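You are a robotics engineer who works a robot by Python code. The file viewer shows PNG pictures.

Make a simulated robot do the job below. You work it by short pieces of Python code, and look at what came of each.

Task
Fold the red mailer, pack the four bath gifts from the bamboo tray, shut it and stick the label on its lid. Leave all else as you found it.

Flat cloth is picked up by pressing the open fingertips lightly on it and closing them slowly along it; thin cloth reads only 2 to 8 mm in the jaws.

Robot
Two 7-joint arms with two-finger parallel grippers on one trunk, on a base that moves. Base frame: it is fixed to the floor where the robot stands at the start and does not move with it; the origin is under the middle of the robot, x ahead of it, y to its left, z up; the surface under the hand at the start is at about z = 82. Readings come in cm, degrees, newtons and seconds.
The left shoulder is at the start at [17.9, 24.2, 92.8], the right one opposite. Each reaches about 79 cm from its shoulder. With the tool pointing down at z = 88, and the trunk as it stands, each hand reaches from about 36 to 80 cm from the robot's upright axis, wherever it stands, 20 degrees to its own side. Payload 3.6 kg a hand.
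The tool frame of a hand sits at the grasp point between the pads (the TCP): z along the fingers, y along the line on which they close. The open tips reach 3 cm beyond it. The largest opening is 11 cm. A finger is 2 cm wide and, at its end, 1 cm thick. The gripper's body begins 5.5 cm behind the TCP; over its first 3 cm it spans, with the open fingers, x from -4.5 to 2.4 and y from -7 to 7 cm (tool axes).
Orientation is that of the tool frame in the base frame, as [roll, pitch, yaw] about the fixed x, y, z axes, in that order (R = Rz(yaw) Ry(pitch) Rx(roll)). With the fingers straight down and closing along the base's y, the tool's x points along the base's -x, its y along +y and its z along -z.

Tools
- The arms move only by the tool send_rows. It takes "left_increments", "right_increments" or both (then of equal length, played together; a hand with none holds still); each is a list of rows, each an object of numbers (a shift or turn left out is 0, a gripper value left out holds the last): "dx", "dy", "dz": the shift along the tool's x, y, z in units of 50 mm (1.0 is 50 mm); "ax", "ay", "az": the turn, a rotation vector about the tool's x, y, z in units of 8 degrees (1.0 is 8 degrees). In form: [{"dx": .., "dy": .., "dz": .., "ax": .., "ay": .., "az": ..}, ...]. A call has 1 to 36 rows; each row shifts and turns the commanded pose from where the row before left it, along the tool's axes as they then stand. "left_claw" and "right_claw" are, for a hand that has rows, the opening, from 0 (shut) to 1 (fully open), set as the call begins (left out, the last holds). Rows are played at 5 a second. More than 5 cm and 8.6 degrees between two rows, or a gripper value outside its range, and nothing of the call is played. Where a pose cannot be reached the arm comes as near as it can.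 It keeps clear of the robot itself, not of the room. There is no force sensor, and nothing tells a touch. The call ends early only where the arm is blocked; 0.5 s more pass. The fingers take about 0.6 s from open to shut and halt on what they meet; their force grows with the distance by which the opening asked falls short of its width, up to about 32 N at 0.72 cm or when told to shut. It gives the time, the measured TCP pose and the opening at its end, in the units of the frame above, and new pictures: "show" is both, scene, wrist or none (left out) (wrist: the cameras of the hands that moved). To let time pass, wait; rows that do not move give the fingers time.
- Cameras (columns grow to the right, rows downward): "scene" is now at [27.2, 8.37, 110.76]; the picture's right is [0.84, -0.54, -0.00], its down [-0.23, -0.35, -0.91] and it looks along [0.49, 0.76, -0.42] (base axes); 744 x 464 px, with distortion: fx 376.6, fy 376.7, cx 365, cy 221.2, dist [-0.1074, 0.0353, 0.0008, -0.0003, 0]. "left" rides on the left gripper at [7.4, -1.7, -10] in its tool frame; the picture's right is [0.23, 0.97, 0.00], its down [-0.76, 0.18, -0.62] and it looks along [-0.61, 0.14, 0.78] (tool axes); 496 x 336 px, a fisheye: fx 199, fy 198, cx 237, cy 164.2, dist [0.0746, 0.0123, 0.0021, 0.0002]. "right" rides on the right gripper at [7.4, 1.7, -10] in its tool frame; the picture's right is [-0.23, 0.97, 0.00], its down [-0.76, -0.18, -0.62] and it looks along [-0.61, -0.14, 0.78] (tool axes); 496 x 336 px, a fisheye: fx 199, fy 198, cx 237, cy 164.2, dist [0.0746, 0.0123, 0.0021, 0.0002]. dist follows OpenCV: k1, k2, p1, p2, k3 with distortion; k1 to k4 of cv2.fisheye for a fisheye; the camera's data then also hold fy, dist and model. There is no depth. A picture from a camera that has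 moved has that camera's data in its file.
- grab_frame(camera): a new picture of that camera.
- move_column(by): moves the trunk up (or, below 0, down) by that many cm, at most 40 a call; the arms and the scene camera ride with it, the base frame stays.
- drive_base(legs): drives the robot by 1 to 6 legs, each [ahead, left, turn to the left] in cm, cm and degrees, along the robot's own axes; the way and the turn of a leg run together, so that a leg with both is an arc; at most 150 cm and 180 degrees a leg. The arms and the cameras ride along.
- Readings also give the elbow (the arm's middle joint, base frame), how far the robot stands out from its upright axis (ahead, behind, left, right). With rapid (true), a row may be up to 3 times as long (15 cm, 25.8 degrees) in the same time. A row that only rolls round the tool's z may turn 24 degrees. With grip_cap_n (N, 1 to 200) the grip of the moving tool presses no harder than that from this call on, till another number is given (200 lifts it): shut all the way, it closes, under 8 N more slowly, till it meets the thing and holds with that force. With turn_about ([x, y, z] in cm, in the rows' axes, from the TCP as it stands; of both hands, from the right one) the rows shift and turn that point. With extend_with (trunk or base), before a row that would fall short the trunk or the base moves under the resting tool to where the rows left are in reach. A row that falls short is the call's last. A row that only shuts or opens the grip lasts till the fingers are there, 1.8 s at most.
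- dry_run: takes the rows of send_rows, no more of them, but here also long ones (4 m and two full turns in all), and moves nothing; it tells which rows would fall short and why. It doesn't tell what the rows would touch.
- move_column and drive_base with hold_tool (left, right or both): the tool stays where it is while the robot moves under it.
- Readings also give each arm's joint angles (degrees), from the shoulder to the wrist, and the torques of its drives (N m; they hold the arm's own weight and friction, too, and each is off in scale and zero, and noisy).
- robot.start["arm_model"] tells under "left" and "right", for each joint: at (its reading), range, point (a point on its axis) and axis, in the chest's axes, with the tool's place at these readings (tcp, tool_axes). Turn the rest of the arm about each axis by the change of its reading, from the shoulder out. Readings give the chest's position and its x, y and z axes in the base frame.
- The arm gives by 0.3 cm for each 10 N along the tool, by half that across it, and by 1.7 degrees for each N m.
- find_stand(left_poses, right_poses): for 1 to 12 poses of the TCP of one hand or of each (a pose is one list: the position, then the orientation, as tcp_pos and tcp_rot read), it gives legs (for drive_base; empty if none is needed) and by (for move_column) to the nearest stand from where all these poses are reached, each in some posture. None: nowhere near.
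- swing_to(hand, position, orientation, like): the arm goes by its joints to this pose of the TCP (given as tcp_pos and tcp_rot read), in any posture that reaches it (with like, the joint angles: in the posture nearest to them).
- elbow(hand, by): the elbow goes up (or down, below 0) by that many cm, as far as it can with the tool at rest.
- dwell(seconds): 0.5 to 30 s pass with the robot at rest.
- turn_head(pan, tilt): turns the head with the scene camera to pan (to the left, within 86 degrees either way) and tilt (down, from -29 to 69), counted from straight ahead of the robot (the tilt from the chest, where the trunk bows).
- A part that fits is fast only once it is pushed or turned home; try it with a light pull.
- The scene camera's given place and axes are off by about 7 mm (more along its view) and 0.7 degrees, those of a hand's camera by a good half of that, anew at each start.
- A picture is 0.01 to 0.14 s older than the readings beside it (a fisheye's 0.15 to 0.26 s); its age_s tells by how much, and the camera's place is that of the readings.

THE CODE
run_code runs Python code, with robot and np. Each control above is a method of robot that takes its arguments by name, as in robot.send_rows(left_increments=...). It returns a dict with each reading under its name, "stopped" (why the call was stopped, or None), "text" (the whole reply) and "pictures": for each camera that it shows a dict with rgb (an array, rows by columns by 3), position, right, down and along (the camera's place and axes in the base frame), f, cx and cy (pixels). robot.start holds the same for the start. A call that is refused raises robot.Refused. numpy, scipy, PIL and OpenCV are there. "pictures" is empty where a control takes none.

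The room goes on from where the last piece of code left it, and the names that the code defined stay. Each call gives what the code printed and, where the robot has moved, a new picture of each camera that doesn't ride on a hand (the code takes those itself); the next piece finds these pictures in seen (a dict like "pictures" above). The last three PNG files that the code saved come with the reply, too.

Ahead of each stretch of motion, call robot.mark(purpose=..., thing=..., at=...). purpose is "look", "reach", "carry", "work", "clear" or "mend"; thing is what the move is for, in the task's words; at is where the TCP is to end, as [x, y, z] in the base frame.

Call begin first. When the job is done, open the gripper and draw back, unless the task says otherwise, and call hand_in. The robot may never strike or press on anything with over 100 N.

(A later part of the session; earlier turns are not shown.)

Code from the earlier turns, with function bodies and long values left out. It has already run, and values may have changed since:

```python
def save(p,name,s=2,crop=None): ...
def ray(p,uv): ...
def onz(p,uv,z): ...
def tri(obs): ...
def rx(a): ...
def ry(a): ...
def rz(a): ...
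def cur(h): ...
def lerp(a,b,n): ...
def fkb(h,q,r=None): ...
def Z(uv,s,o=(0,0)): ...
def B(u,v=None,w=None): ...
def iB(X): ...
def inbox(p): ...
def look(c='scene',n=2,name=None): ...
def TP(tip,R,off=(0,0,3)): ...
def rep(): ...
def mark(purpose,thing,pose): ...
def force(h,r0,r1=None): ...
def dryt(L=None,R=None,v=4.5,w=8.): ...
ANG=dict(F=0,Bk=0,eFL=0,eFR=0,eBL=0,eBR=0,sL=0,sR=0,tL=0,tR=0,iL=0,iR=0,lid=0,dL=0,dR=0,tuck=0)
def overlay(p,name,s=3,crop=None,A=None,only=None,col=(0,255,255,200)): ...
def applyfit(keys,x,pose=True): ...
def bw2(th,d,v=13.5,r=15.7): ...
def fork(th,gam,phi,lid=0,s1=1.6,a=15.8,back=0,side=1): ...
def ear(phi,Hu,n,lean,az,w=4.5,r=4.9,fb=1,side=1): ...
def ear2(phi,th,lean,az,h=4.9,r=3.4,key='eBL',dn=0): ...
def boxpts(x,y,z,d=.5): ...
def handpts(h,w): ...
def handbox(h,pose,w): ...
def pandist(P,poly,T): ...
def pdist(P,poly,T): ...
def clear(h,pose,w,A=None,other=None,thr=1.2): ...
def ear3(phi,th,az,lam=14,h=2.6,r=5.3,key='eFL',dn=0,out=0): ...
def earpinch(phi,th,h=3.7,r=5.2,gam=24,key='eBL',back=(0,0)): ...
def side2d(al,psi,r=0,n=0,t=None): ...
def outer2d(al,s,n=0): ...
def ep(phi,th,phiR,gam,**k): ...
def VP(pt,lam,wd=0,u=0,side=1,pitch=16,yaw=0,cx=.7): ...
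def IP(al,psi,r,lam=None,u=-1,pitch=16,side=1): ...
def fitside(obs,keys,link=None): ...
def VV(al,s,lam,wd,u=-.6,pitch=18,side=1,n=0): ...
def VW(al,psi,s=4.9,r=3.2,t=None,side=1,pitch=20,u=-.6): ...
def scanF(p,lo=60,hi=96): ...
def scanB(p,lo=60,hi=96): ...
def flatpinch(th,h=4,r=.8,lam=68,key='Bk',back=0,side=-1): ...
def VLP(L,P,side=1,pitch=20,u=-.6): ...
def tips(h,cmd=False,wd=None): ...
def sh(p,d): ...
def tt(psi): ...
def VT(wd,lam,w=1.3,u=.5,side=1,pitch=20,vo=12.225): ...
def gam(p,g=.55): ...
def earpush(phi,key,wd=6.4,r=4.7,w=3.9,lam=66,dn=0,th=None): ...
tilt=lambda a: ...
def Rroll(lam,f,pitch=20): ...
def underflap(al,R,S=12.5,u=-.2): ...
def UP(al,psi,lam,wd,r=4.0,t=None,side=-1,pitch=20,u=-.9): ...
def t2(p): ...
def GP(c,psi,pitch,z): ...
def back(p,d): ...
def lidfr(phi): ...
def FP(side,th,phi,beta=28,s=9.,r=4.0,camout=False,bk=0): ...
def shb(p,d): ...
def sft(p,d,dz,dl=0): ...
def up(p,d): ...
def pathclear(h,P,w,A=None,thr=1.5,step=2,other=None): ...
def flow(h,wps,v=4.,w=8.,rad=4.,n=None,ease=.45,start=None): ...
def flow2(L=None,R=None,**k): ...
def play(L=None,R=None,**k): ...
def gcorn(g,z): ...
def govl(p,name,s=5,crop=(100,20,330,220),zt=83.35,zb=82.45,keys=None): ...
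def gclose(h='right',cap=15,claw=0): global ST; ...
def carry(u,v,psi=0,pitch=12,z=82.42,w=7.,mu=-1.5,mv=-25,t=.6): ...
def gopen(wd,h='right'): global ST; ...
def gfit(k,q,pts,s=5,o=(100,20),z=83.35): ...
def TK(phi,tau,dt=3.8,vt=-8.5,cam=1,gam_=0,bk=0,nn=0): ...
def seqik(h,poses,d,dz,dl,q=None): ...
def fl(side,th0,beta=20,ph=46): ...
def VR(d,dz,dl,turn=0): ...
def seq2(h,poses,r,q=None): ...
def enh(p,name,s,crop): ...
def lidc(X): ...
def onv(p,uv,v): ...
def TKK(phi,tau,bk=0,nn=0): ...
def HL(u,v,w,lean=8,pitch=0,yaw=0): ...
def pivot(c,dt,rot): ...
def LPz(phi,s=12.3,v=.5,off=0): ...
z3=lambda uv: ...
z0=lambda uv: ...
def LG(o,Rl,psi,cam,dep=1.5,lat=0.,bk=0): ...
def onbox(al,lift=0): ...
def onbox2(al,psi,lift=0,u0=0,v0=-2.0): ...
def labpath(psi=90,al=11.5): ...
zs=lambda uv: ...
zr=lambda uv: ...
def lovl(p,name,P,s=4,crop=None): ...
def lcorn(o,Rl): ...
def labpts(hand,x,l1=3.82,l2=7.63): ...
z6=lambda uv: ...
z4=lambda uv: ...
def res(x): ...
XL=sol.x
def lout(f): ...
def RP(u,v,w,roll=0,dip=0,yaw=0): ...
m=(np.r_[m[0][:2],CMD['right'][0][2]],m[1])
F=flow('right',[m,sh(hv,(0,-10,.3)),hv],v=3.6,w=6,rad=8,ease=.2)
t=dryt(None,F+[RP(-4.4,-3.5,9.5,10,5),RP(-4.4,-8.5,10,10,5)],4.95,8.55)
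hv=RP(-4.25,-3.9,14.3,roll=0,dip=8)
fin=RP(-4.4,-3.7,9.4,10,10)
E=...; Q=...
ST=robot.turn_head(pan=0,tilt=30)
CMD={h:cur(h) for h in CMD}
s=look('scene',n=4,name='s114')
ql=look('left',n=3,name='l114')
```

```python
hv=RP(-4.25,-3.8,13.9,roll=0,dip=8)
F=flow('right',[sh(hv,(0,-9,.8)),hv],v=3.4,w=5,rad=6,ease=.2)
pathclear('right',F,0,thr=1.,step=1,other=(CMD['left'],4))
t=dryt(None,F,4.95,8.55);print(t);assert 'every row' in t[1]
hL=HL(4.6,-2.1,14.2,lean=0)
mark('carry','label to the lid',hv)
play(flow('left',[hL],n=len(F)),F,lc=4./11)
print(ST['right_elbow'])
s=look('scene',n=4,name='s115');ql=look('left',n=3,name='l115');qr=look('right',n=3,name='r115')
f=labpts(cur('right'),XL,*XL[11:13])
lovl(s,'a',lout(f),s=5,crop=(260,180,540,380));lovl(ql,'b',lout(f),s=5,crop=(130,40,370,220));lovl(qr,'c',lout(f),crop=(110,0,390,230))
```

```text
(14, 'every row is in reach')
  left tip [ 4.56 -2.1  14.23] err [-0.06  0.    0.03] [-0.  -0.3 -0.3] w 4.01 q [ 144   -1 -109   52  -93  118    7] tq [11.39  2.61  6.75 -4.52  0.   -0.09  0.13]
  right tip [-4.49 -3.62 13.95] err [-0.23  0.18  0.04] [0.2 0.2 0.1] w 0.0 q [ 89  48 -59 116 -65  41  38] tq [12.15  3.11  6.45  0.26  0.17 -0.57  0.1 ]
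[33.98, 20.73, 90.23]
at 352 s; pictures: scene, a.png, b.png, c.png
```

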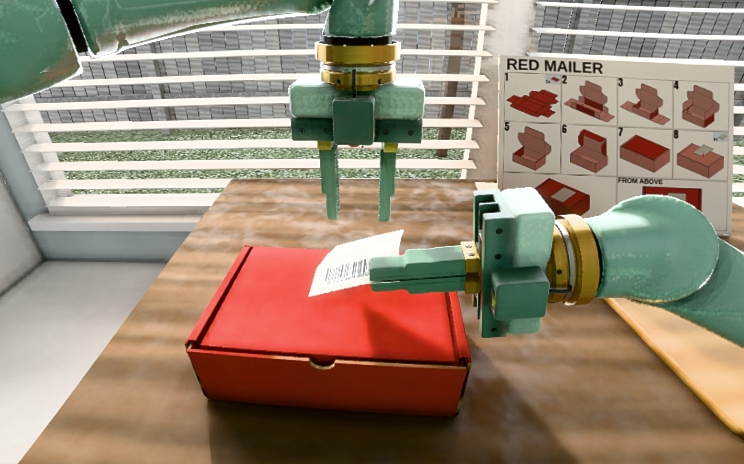

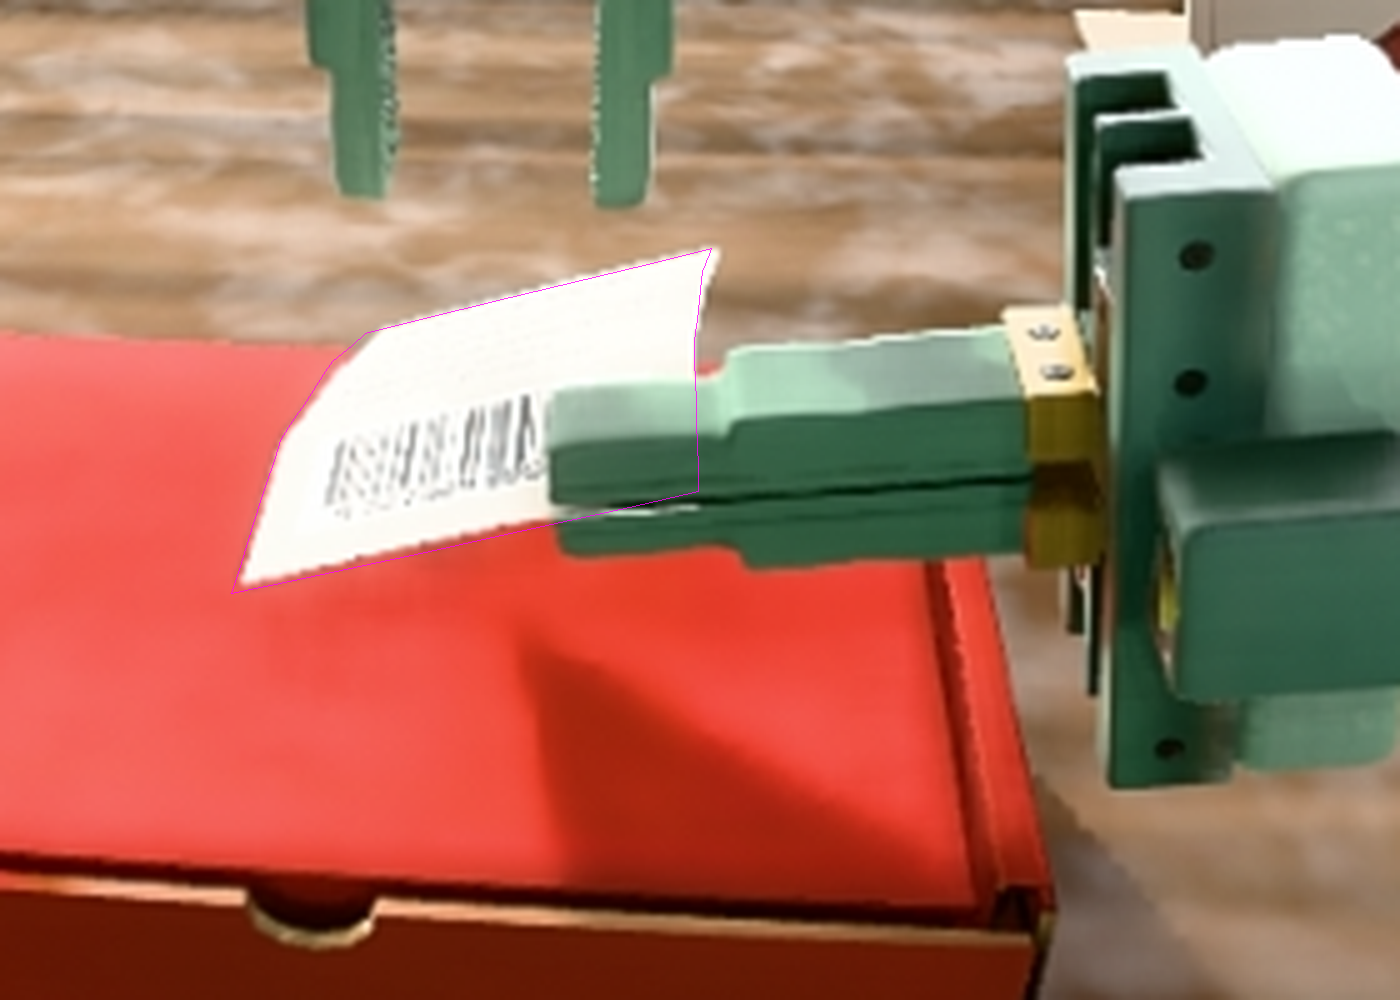

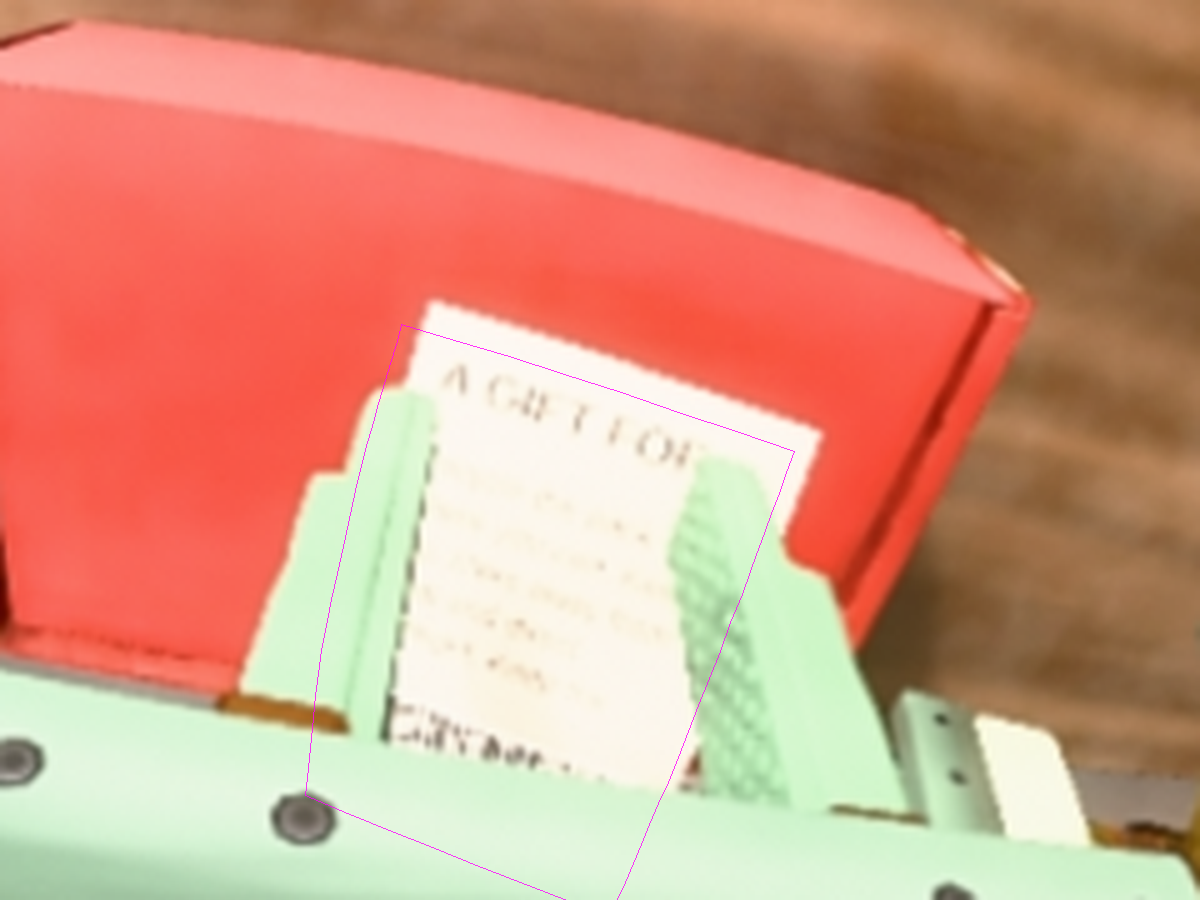

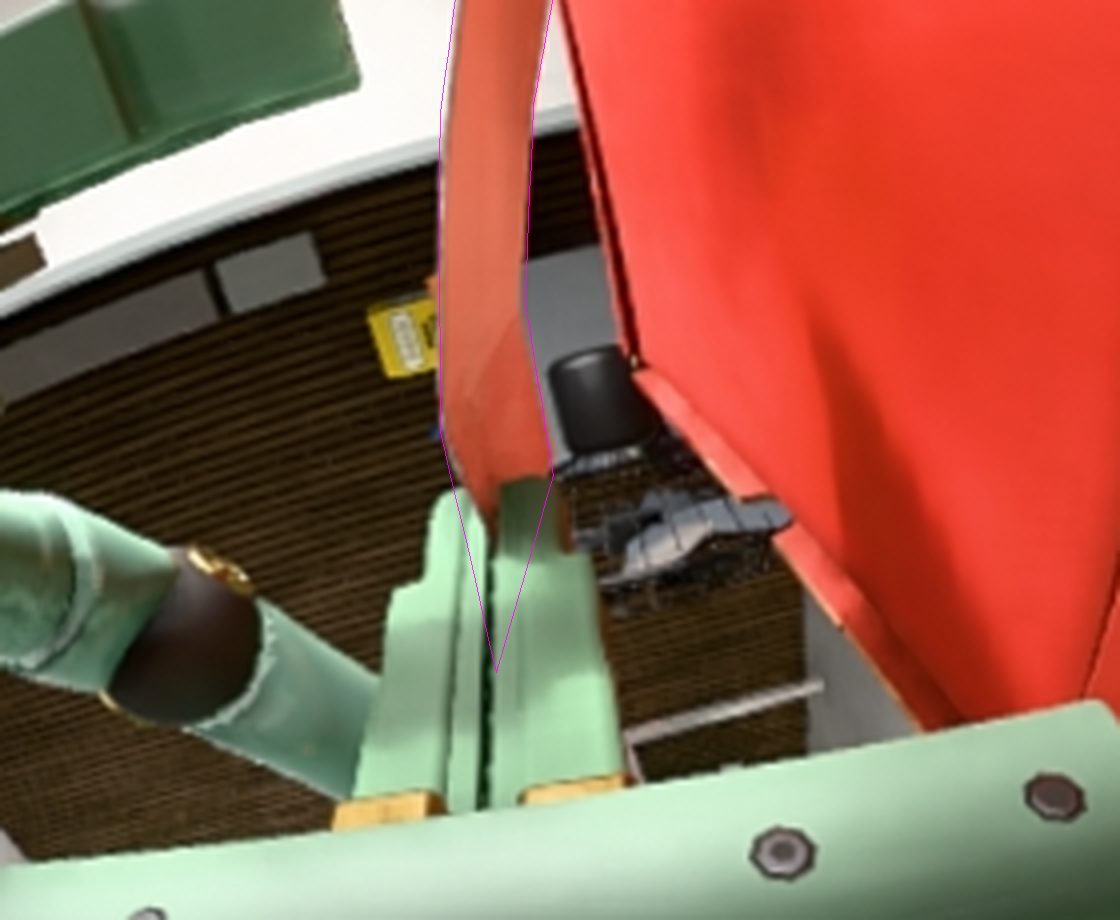

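```python
zs=lambda uv:Z(uv,5,(260,180));zl=lambda uv:Z(uv,5,(130,40));zr=lambda uv:Z(uv,4,(110,0))
for k,o_ in {'far L':[(s,zs((368,331))),(ql,zl((430,298)))],'far R':[(s,zs((721,247))),(ql,zl((825,433)))],'near L':[(s,zs((239,585))),(qr,zr((552,475)))]}.items():
    X,e=tri(o_);print(k,iB(X).round(2),np.round(e,2))
sb=inbox(s);d=ray(sb,zs((699,508)))[0];print('near R at w=14.25',onz(sb,zs((699,508)),14.25))
lb=inbox(ql)
for k,uv,w_ in (('lid back R',(990,303),7.65),('wall back R outer',(1030,305),7.7)): print(k,onz(lb,zl(uv),w_))
```

```text
far L [5.5  0.71 9.71] [0.23 0.23]
far R [ 5.62 -6.76 12.18] [0.13 0.13]
near L [-5.98  1.27 12.4 ] [0.04 0.04]
near R at w=14.25 [[-5.73 -5.96 14.25]]
lid back R [[  7.75 -11.34   7.65]]
wall back R outer [[  8.01 -12.26   7.7 ]]
at 352 s; pictures: none, as the robot has not moved
```

```python
P1=RP(-3.8,-3.85,11.8,roll=0,dip=8,yaw=3);PF=RP(-4.3,-3.88,9.5,roll=9,dip=9.5,yaw=-1)
for p in (P1,lerp(P1,PF,2)[0],PF): print(clear('right',sh(p,(-.2,.18,0)),0,other=(CMD['left'],4),thr=1.2))
mark('carry','label onto the lid',PF)
play(None,lerp(CMD['right'],P1,3)+lerp(P1,PF,6)+[PF])
s=look('scene',n=4,name='s116');ql=look('left',n=3,name='l116');qr=look('right',n=3,name='r116')
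def lidw(u): return 7.72-(7.63-u)*.024
TG=np.array([B(u,v,lidw(u)) for u,v in ((5.72,1.83),(5.72,-5.83),(-5.72,-5.83),(-5.72,1.83))])
lovl(s,'a',TG,s=5,crop=(260,200,540,400));lovl(ql,'b',TG,s=5,crop=(130,40,370,220));lovl(qr,'c',TG,crop=(110,0,390,230))
```

```text
hands 5.3 body-eFR:0.87 body-sR:0.49 body-tR:0.50 body-iR:1.13
hands 6.2 body-eFR:0.79 body-sR:0.47 body-tR:0.47 body-iR:1.11
hands 7.2 f+-lid:1.09 body-F:0.66 body-eFR:0.63 body-sR:0.36 body-tR:0.36 body-iR:1.00
  left tip [ 4.54 -2.08 14.23] err [-0.07  0.02  0.03] [-0.  -0.3 -0.3] w 4.01 q [ 144   -1 -109   52  -93  118    7] tq [11.61  2.34  6.77 -4.29  0.   -0.12  0.11]
  right tip [-4.39 -3.78  9.54] err [-0.07  0.1   0.02] [ 0.2 -0.3  0.3] w 0.0 q [ 85  49 -62 117 -66  38  43] tq [11.19  3.28  6.66  0.84  0.22 -0.49  0.07]
at 354 s; pictures: scene, a.png, b.png, c.png
```

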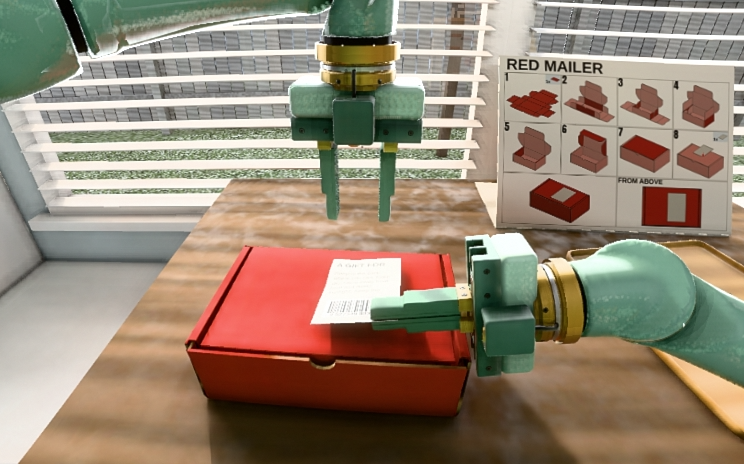

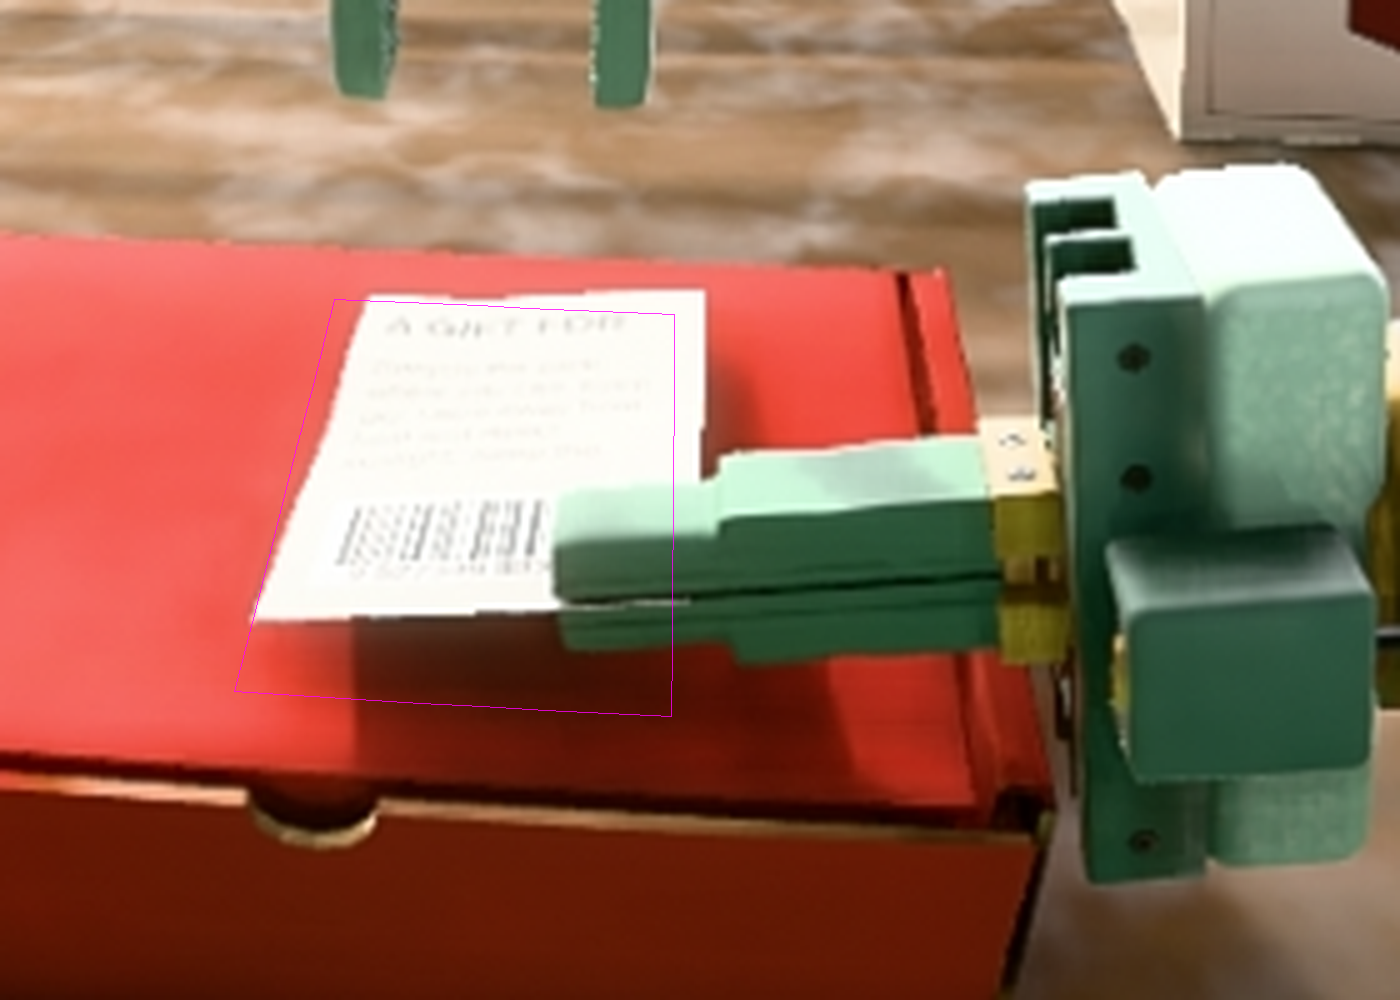

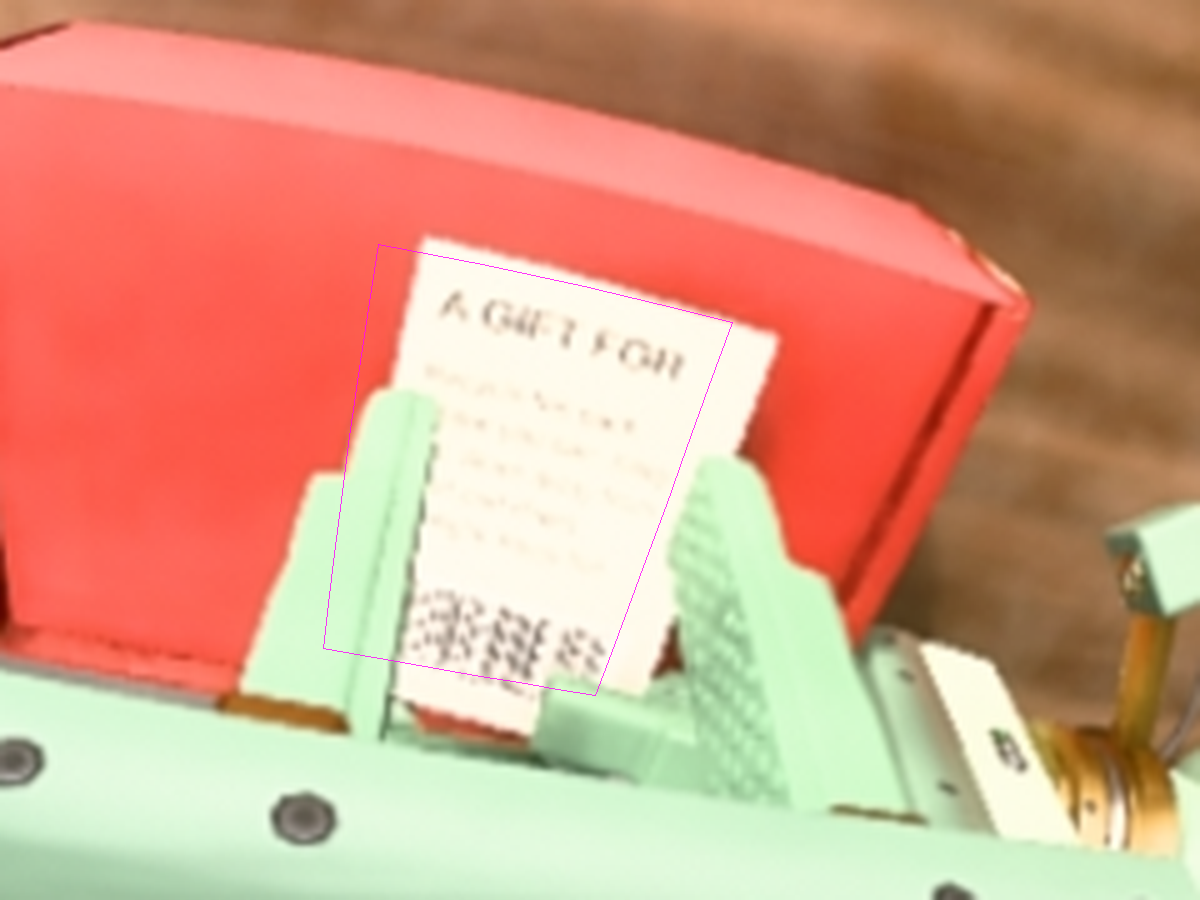

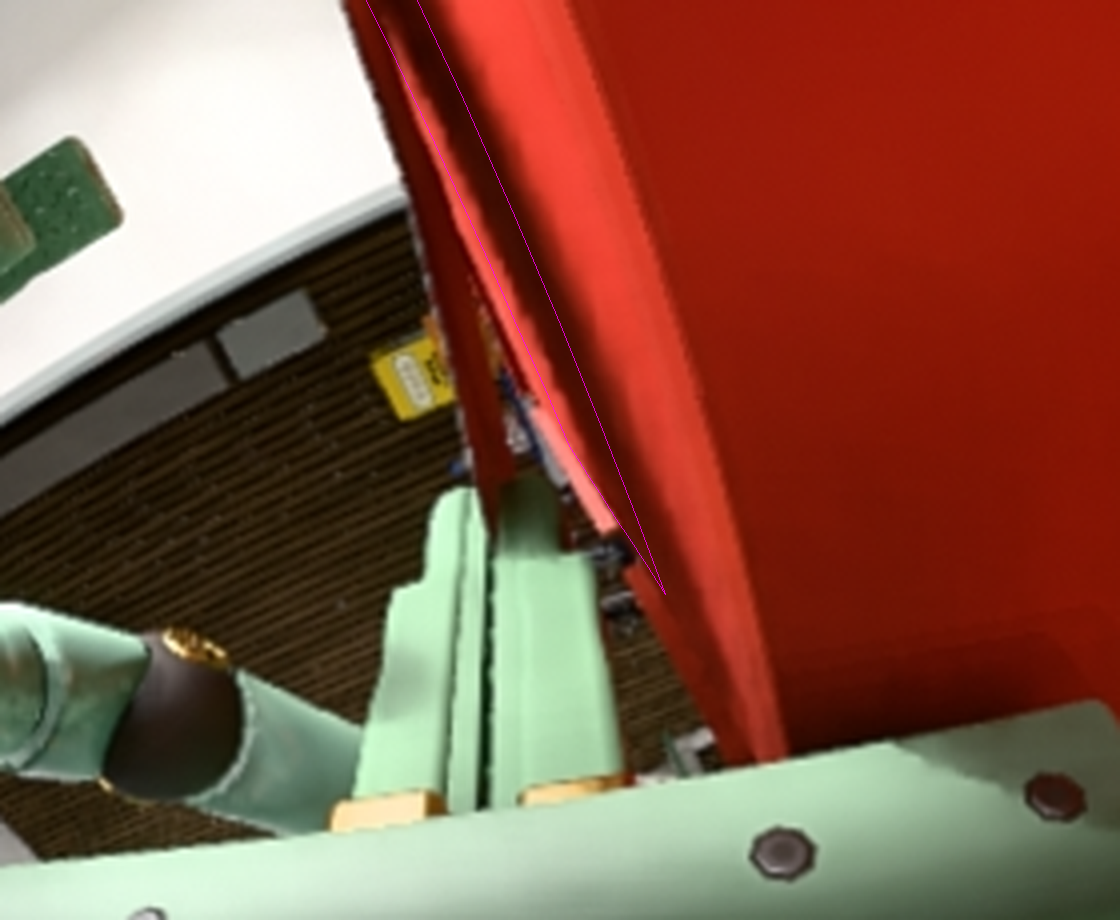

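```python
PF=RP(-4.38,-3.7,9.42,roll=9,dip=9.5,yaw=1.9)
print(clear('right',sh(PF,(-.07,.1,0)),0,other=(CMD['left'],4),thr=1.2))
play(None,lerp(CMD['right'],PF,2)+[PF,PF])
s=look('scene',n=4,name='s117');ql=look('left',n=3,name='l117')
lovl(s,'a',TG,s=5,crop=(260,200,540,400));lovl(ql,'b',TG,s=5,crop=(130,40,370,220))
```

```text
hands 7.0 f+-lid:1.01 body-F:0.97 body-eFR:0.56 body-sR:0.24 body-tR:0.25 body-iR:0.88
  left tip [ 4.55 -2.09 14.23] err [-0.06  0.01  0.03] [-0.  -0.3 -0.3] w 4.01 q [ 144   -1 -109   52  -93  118    7] tq [11.41  2.28  6.75 -4.35 -0.01 -0.09  0.11]
  right tip [-4.48 -3.7   9.4 ] err [-0.09 -0.   -0.04] [0.2 0.1 0.2] w 0.0 q [ 85  47 -61 114 -64  43  38] tq [11.53  2.31  6.8   0.59  0.34 -0.36  0.07]
at 355 s; pictures: scene, a.png, b.png
```

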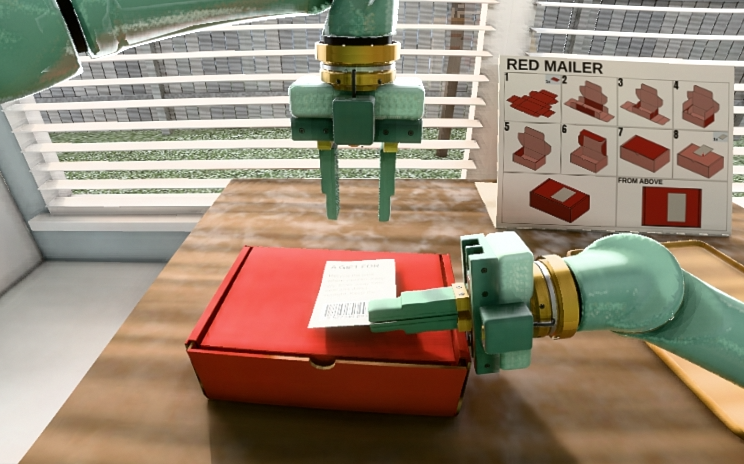

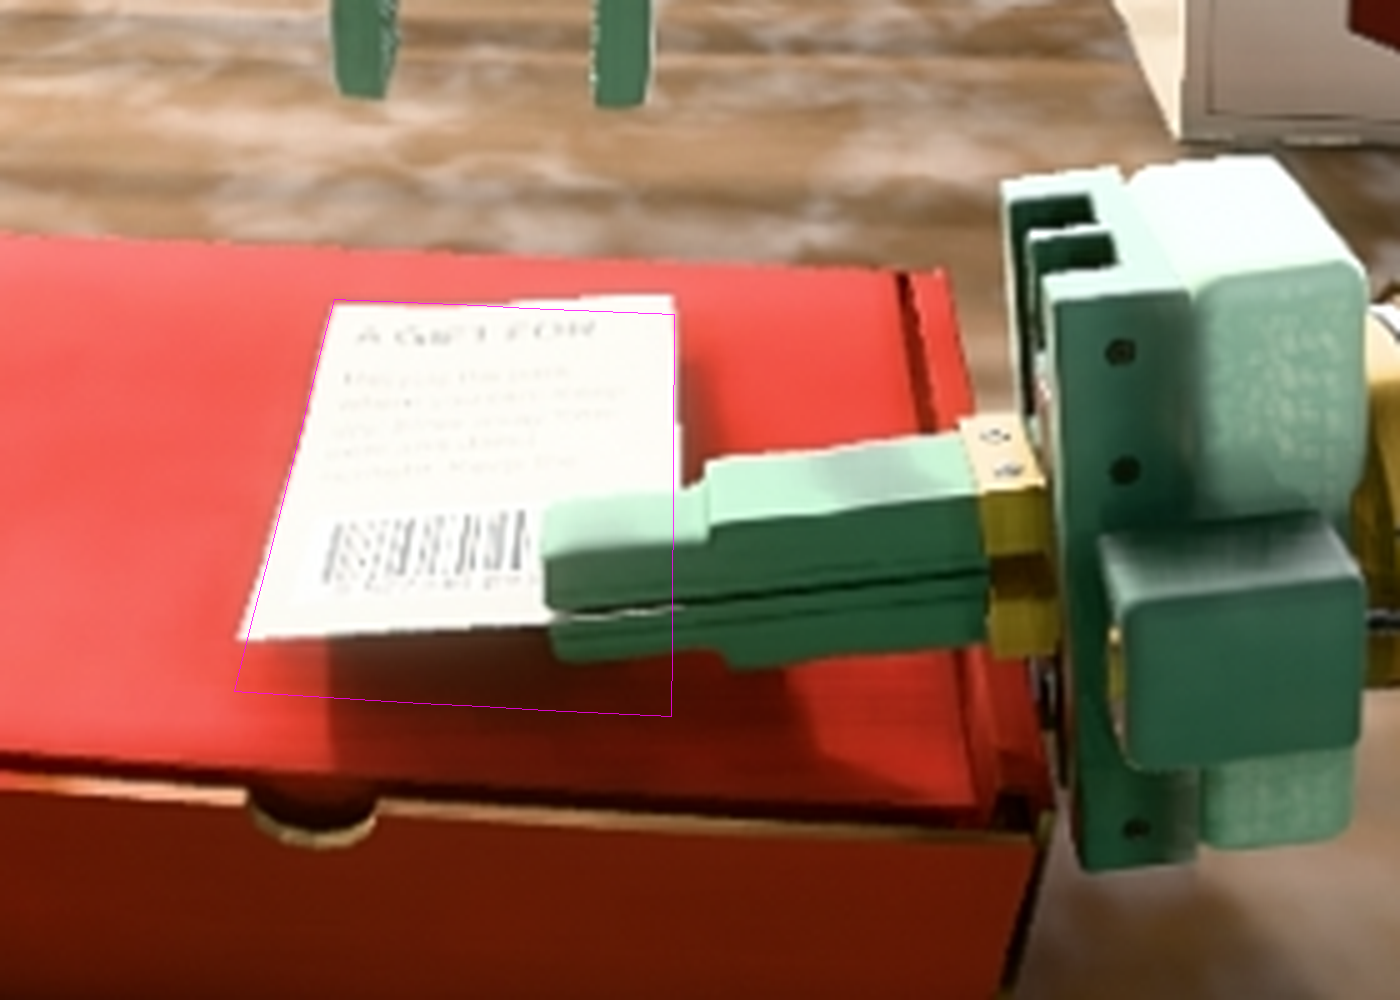

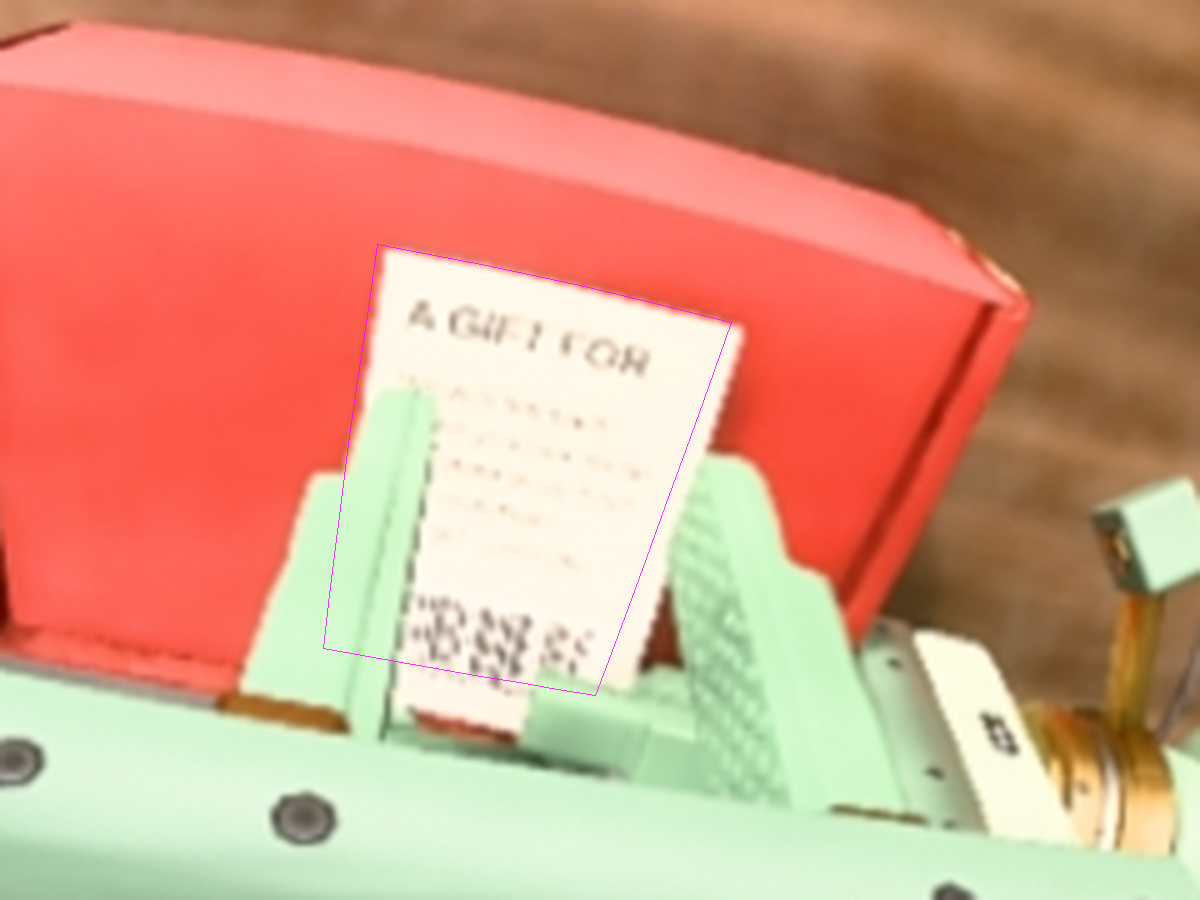

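```python
def LP(u,d,v=-2.05): return HL(u,v,lidw(u)-d,lean=0)
r0=dict(ST)
mark('work','press the far end of the label onto the lid',LP(4.4,.25))
play([LP(4.4,-d) for d in (4.6,2.6,1.4,.7,.25,-.05,-.25,-.25,-.25)],None)
print(force('left',r0))
s=look('scene',n=4,name='s118');ql=look('left',n=3,name='l118')
lovl(s,'a',TG,s=5,crop=(260,200,540,400));lovl(ql,'b',TG,s=4,crop=(100,30,400,230))
```

```text
err left [-0.03  0.06  0.4 ] 0.5
  left tip [ 4.39 -1.99  7.79] err [-0.04  0.06  0.4 ] [-0.  -0.5 -0.2] w 4.01 q [ 138    3 -107   63  -95  108   18] tq [ 8.99  0.9   5.5  -2.26  0.25 -0.03  0.16]
  right tip [-4.48 -3.69  9.37] err [-0.09  0.01 -0.06] [0.1 0.  0.2] w 0.0 q [ 85  47 -61 114 -64  43  38] tq [12.2   2.87  6.71  1.86  0.48 -0.23  0.15]
[3.   0.37 5.54]
at 357 s; pictures: scene, a.png, b.png
```

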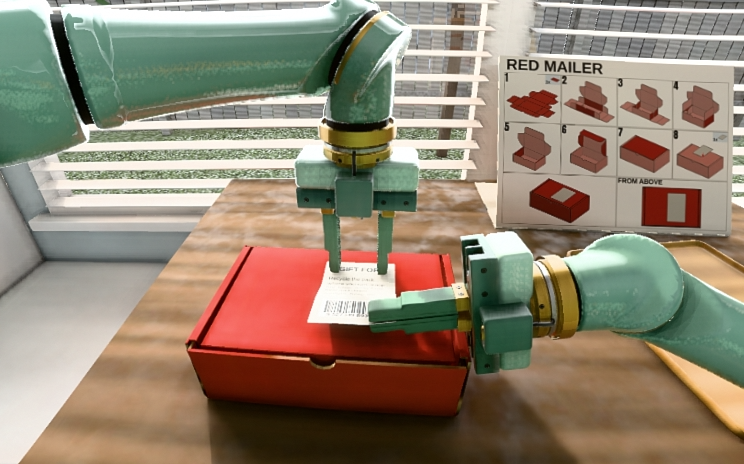

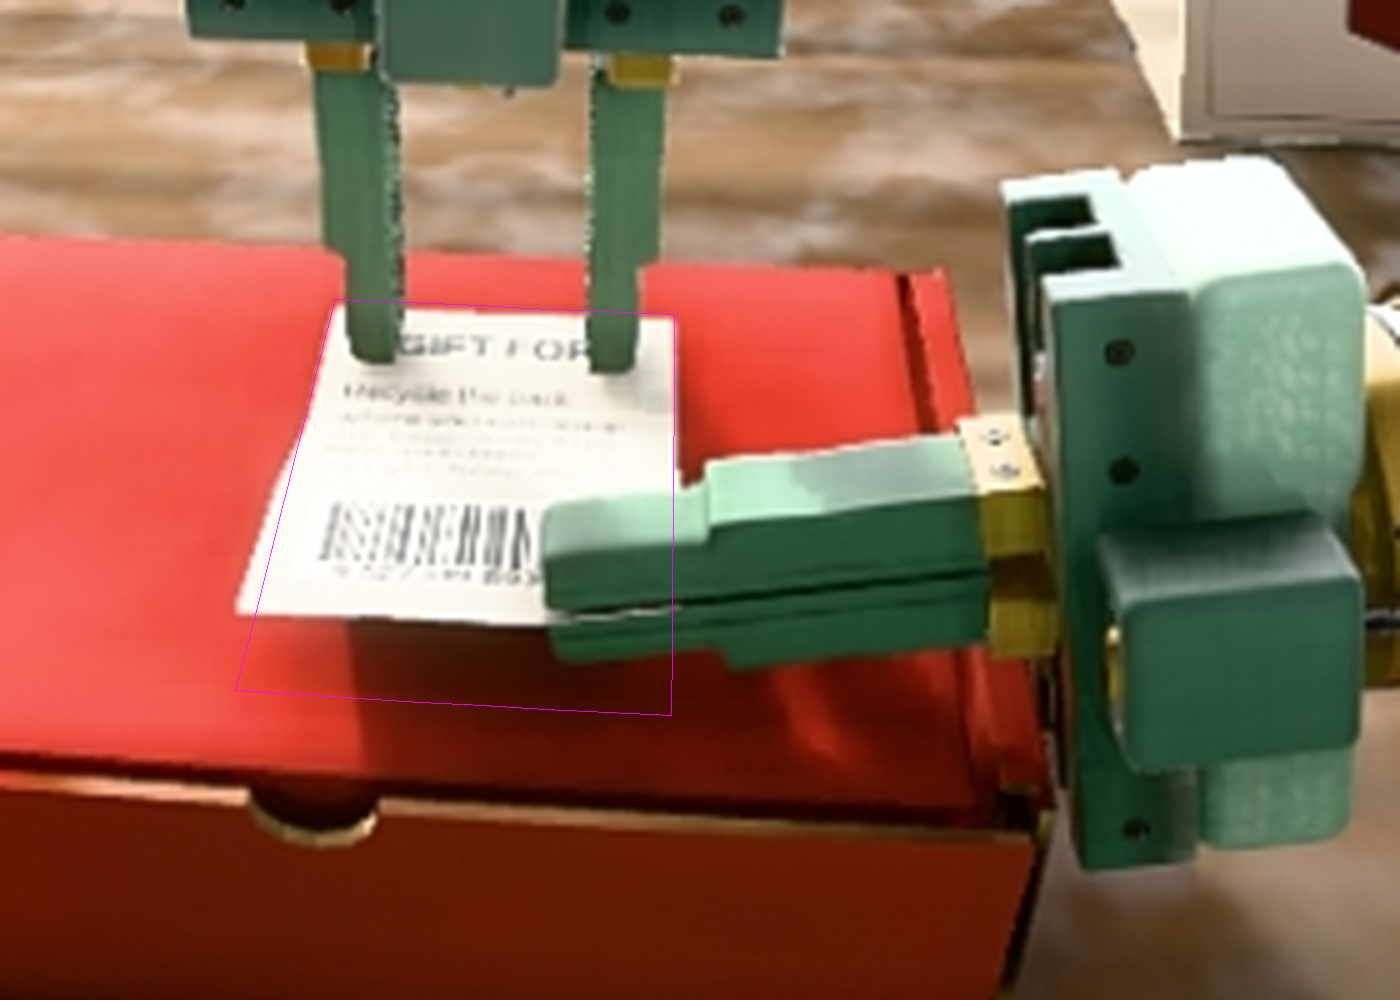

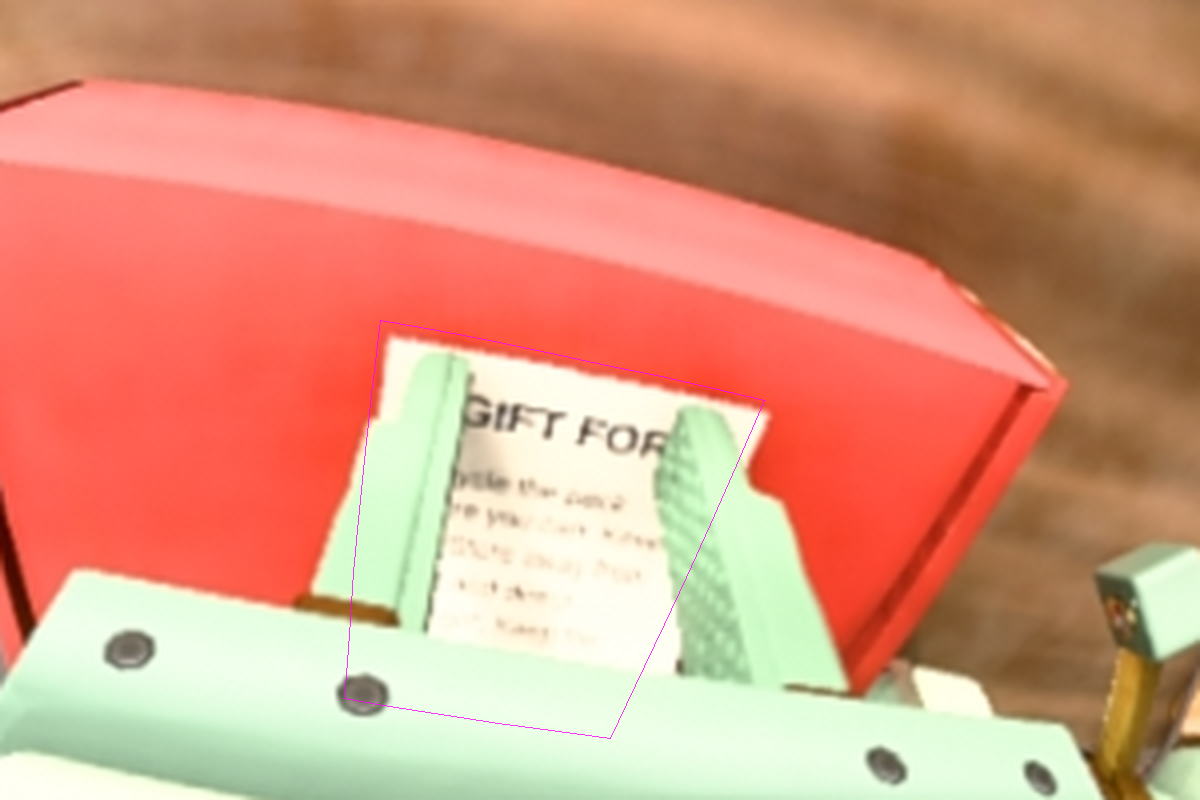

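```python
c=CMD['right'];away=sh(back(c,12),(-1,0,1.5))
mark('clear','label',away)
print(gopen(.9))
play(None,[back(c,.8),back(c,2.2),back(c,4.2)]+flow('right',[away],v=2.8,start=back(c,4.2),ease=.4))
s=look('scene',n=4,name='s119');ql=look('left',n=3,name='l119');qr=look('right',n=3,name='r119')
lovl(s,'a',TG,s=5,crop=(260,200,540,400));save(gam(qr),'b',5,crop=(130,0,350,180))
```

```text
1.03
  left tip [ 4.37 -2.    7.79] err [-0.06  0.05  0.4 ] [-0.  -0.6 -0.1] w 4.0 q [ 138    3 -107   63  -95  108   18] tq [ 8.93  0.69  5.65 -2.63  0.22  0.    0.13]
  right tip [ -5.21 -15.53  13.05] err [-0.21  0.    0.14] [0.1 0.1 0.1] w 1.03 q [ 79  64 -48 114 -51  60  22] tq [10.    4.87  6.46  0.15  0.5  -0.19  0.1 ]
at 359 s; pictures: scene, a.png, b.png
```

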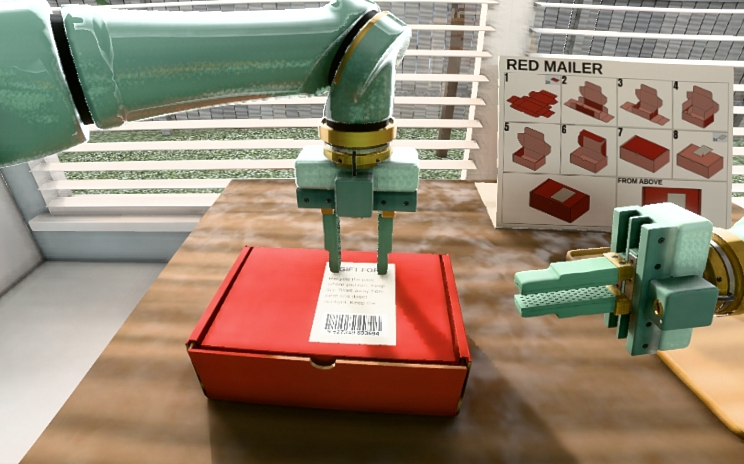

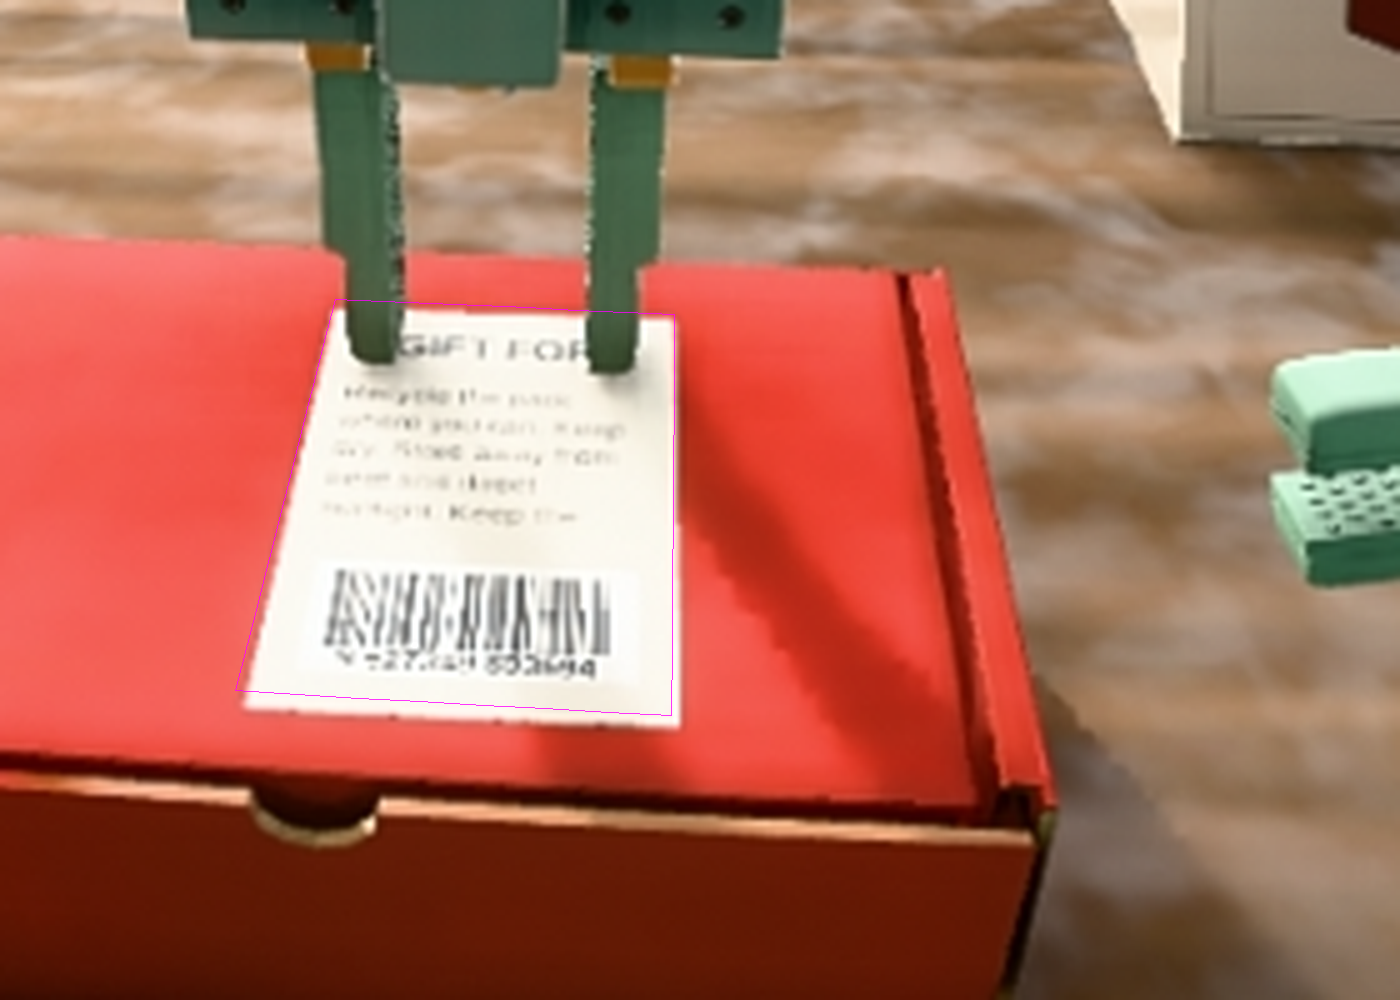

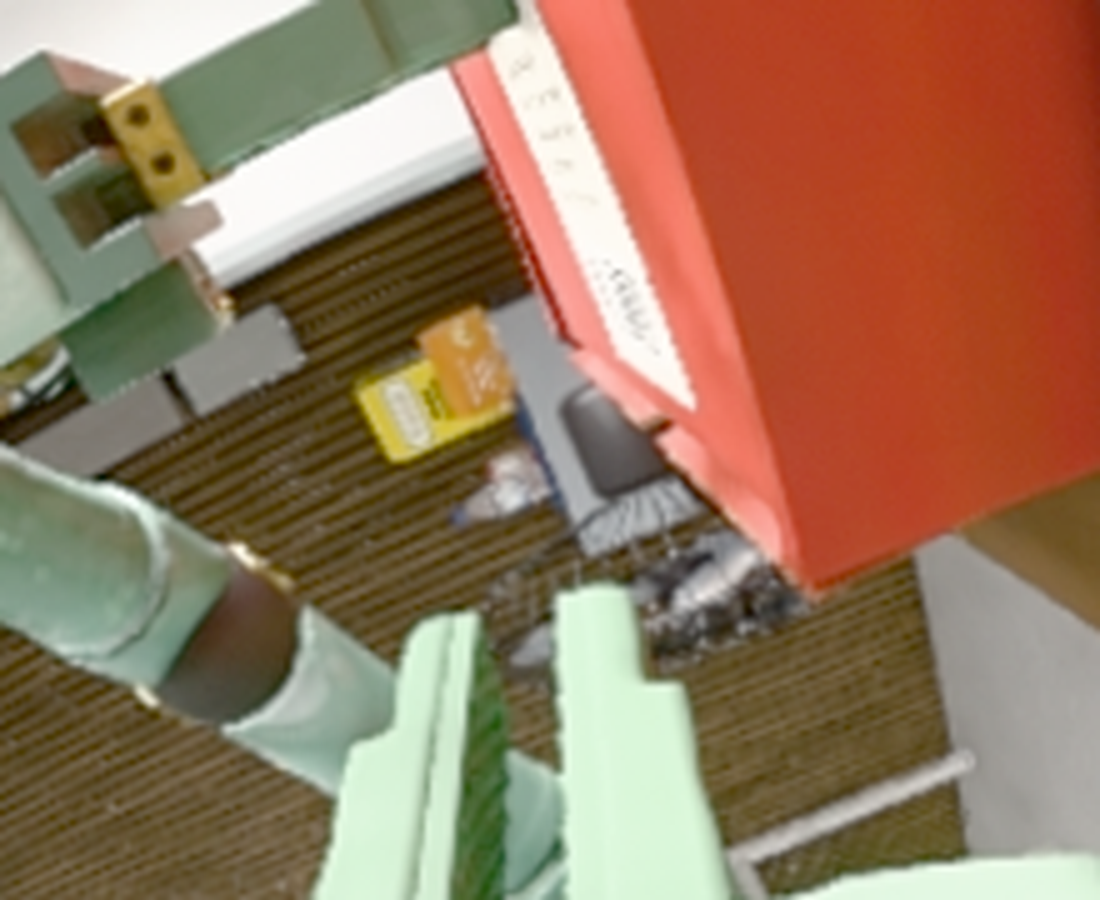

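```python
W=[];u0=4.4
for u in (2.0,-.3,-2.6,-4.8):
    W+=[LP(u0,-.75),LP((u0+u)/2,-1.),LP(u,-.75),LP(u,-.15),LP(u,.25),LP(u,.25),LP(u,.25)];u0=u
t=dryt(W,None,4.95,8.55);print(t);assert 'every row' in t[1]
mark('work','press the label down along its length',W[-1])
play(W,None)
s=look('scene',n=4,name='s120');lovl(s,'a',TG,s=5,crop=(260,200,540,400))
```

```text
(28, 'every row is in reach')
  left tip [-4.79 -1.95  7.47] err [-0.01  0.1   0.3 ] [-0.  -0.4 -0.2] w 4.02 q [ 141   12 -101   91  -95  103   39] tq [ 8.65  0.77  6.95 -3.06 -0.17 -0.15  0.13]
  right tip [ -5.2  -15.49  13.03] err [-0.2   0.03  0.12] [0.1 0.1 0.2] w 1.03 q [ 79  64 -48 114 -51  60  22] tq [ 9.88  4.87  6.65  0.16  0.52 -0.22  0.11]
at 365 s; pictures: scene, a.png
```

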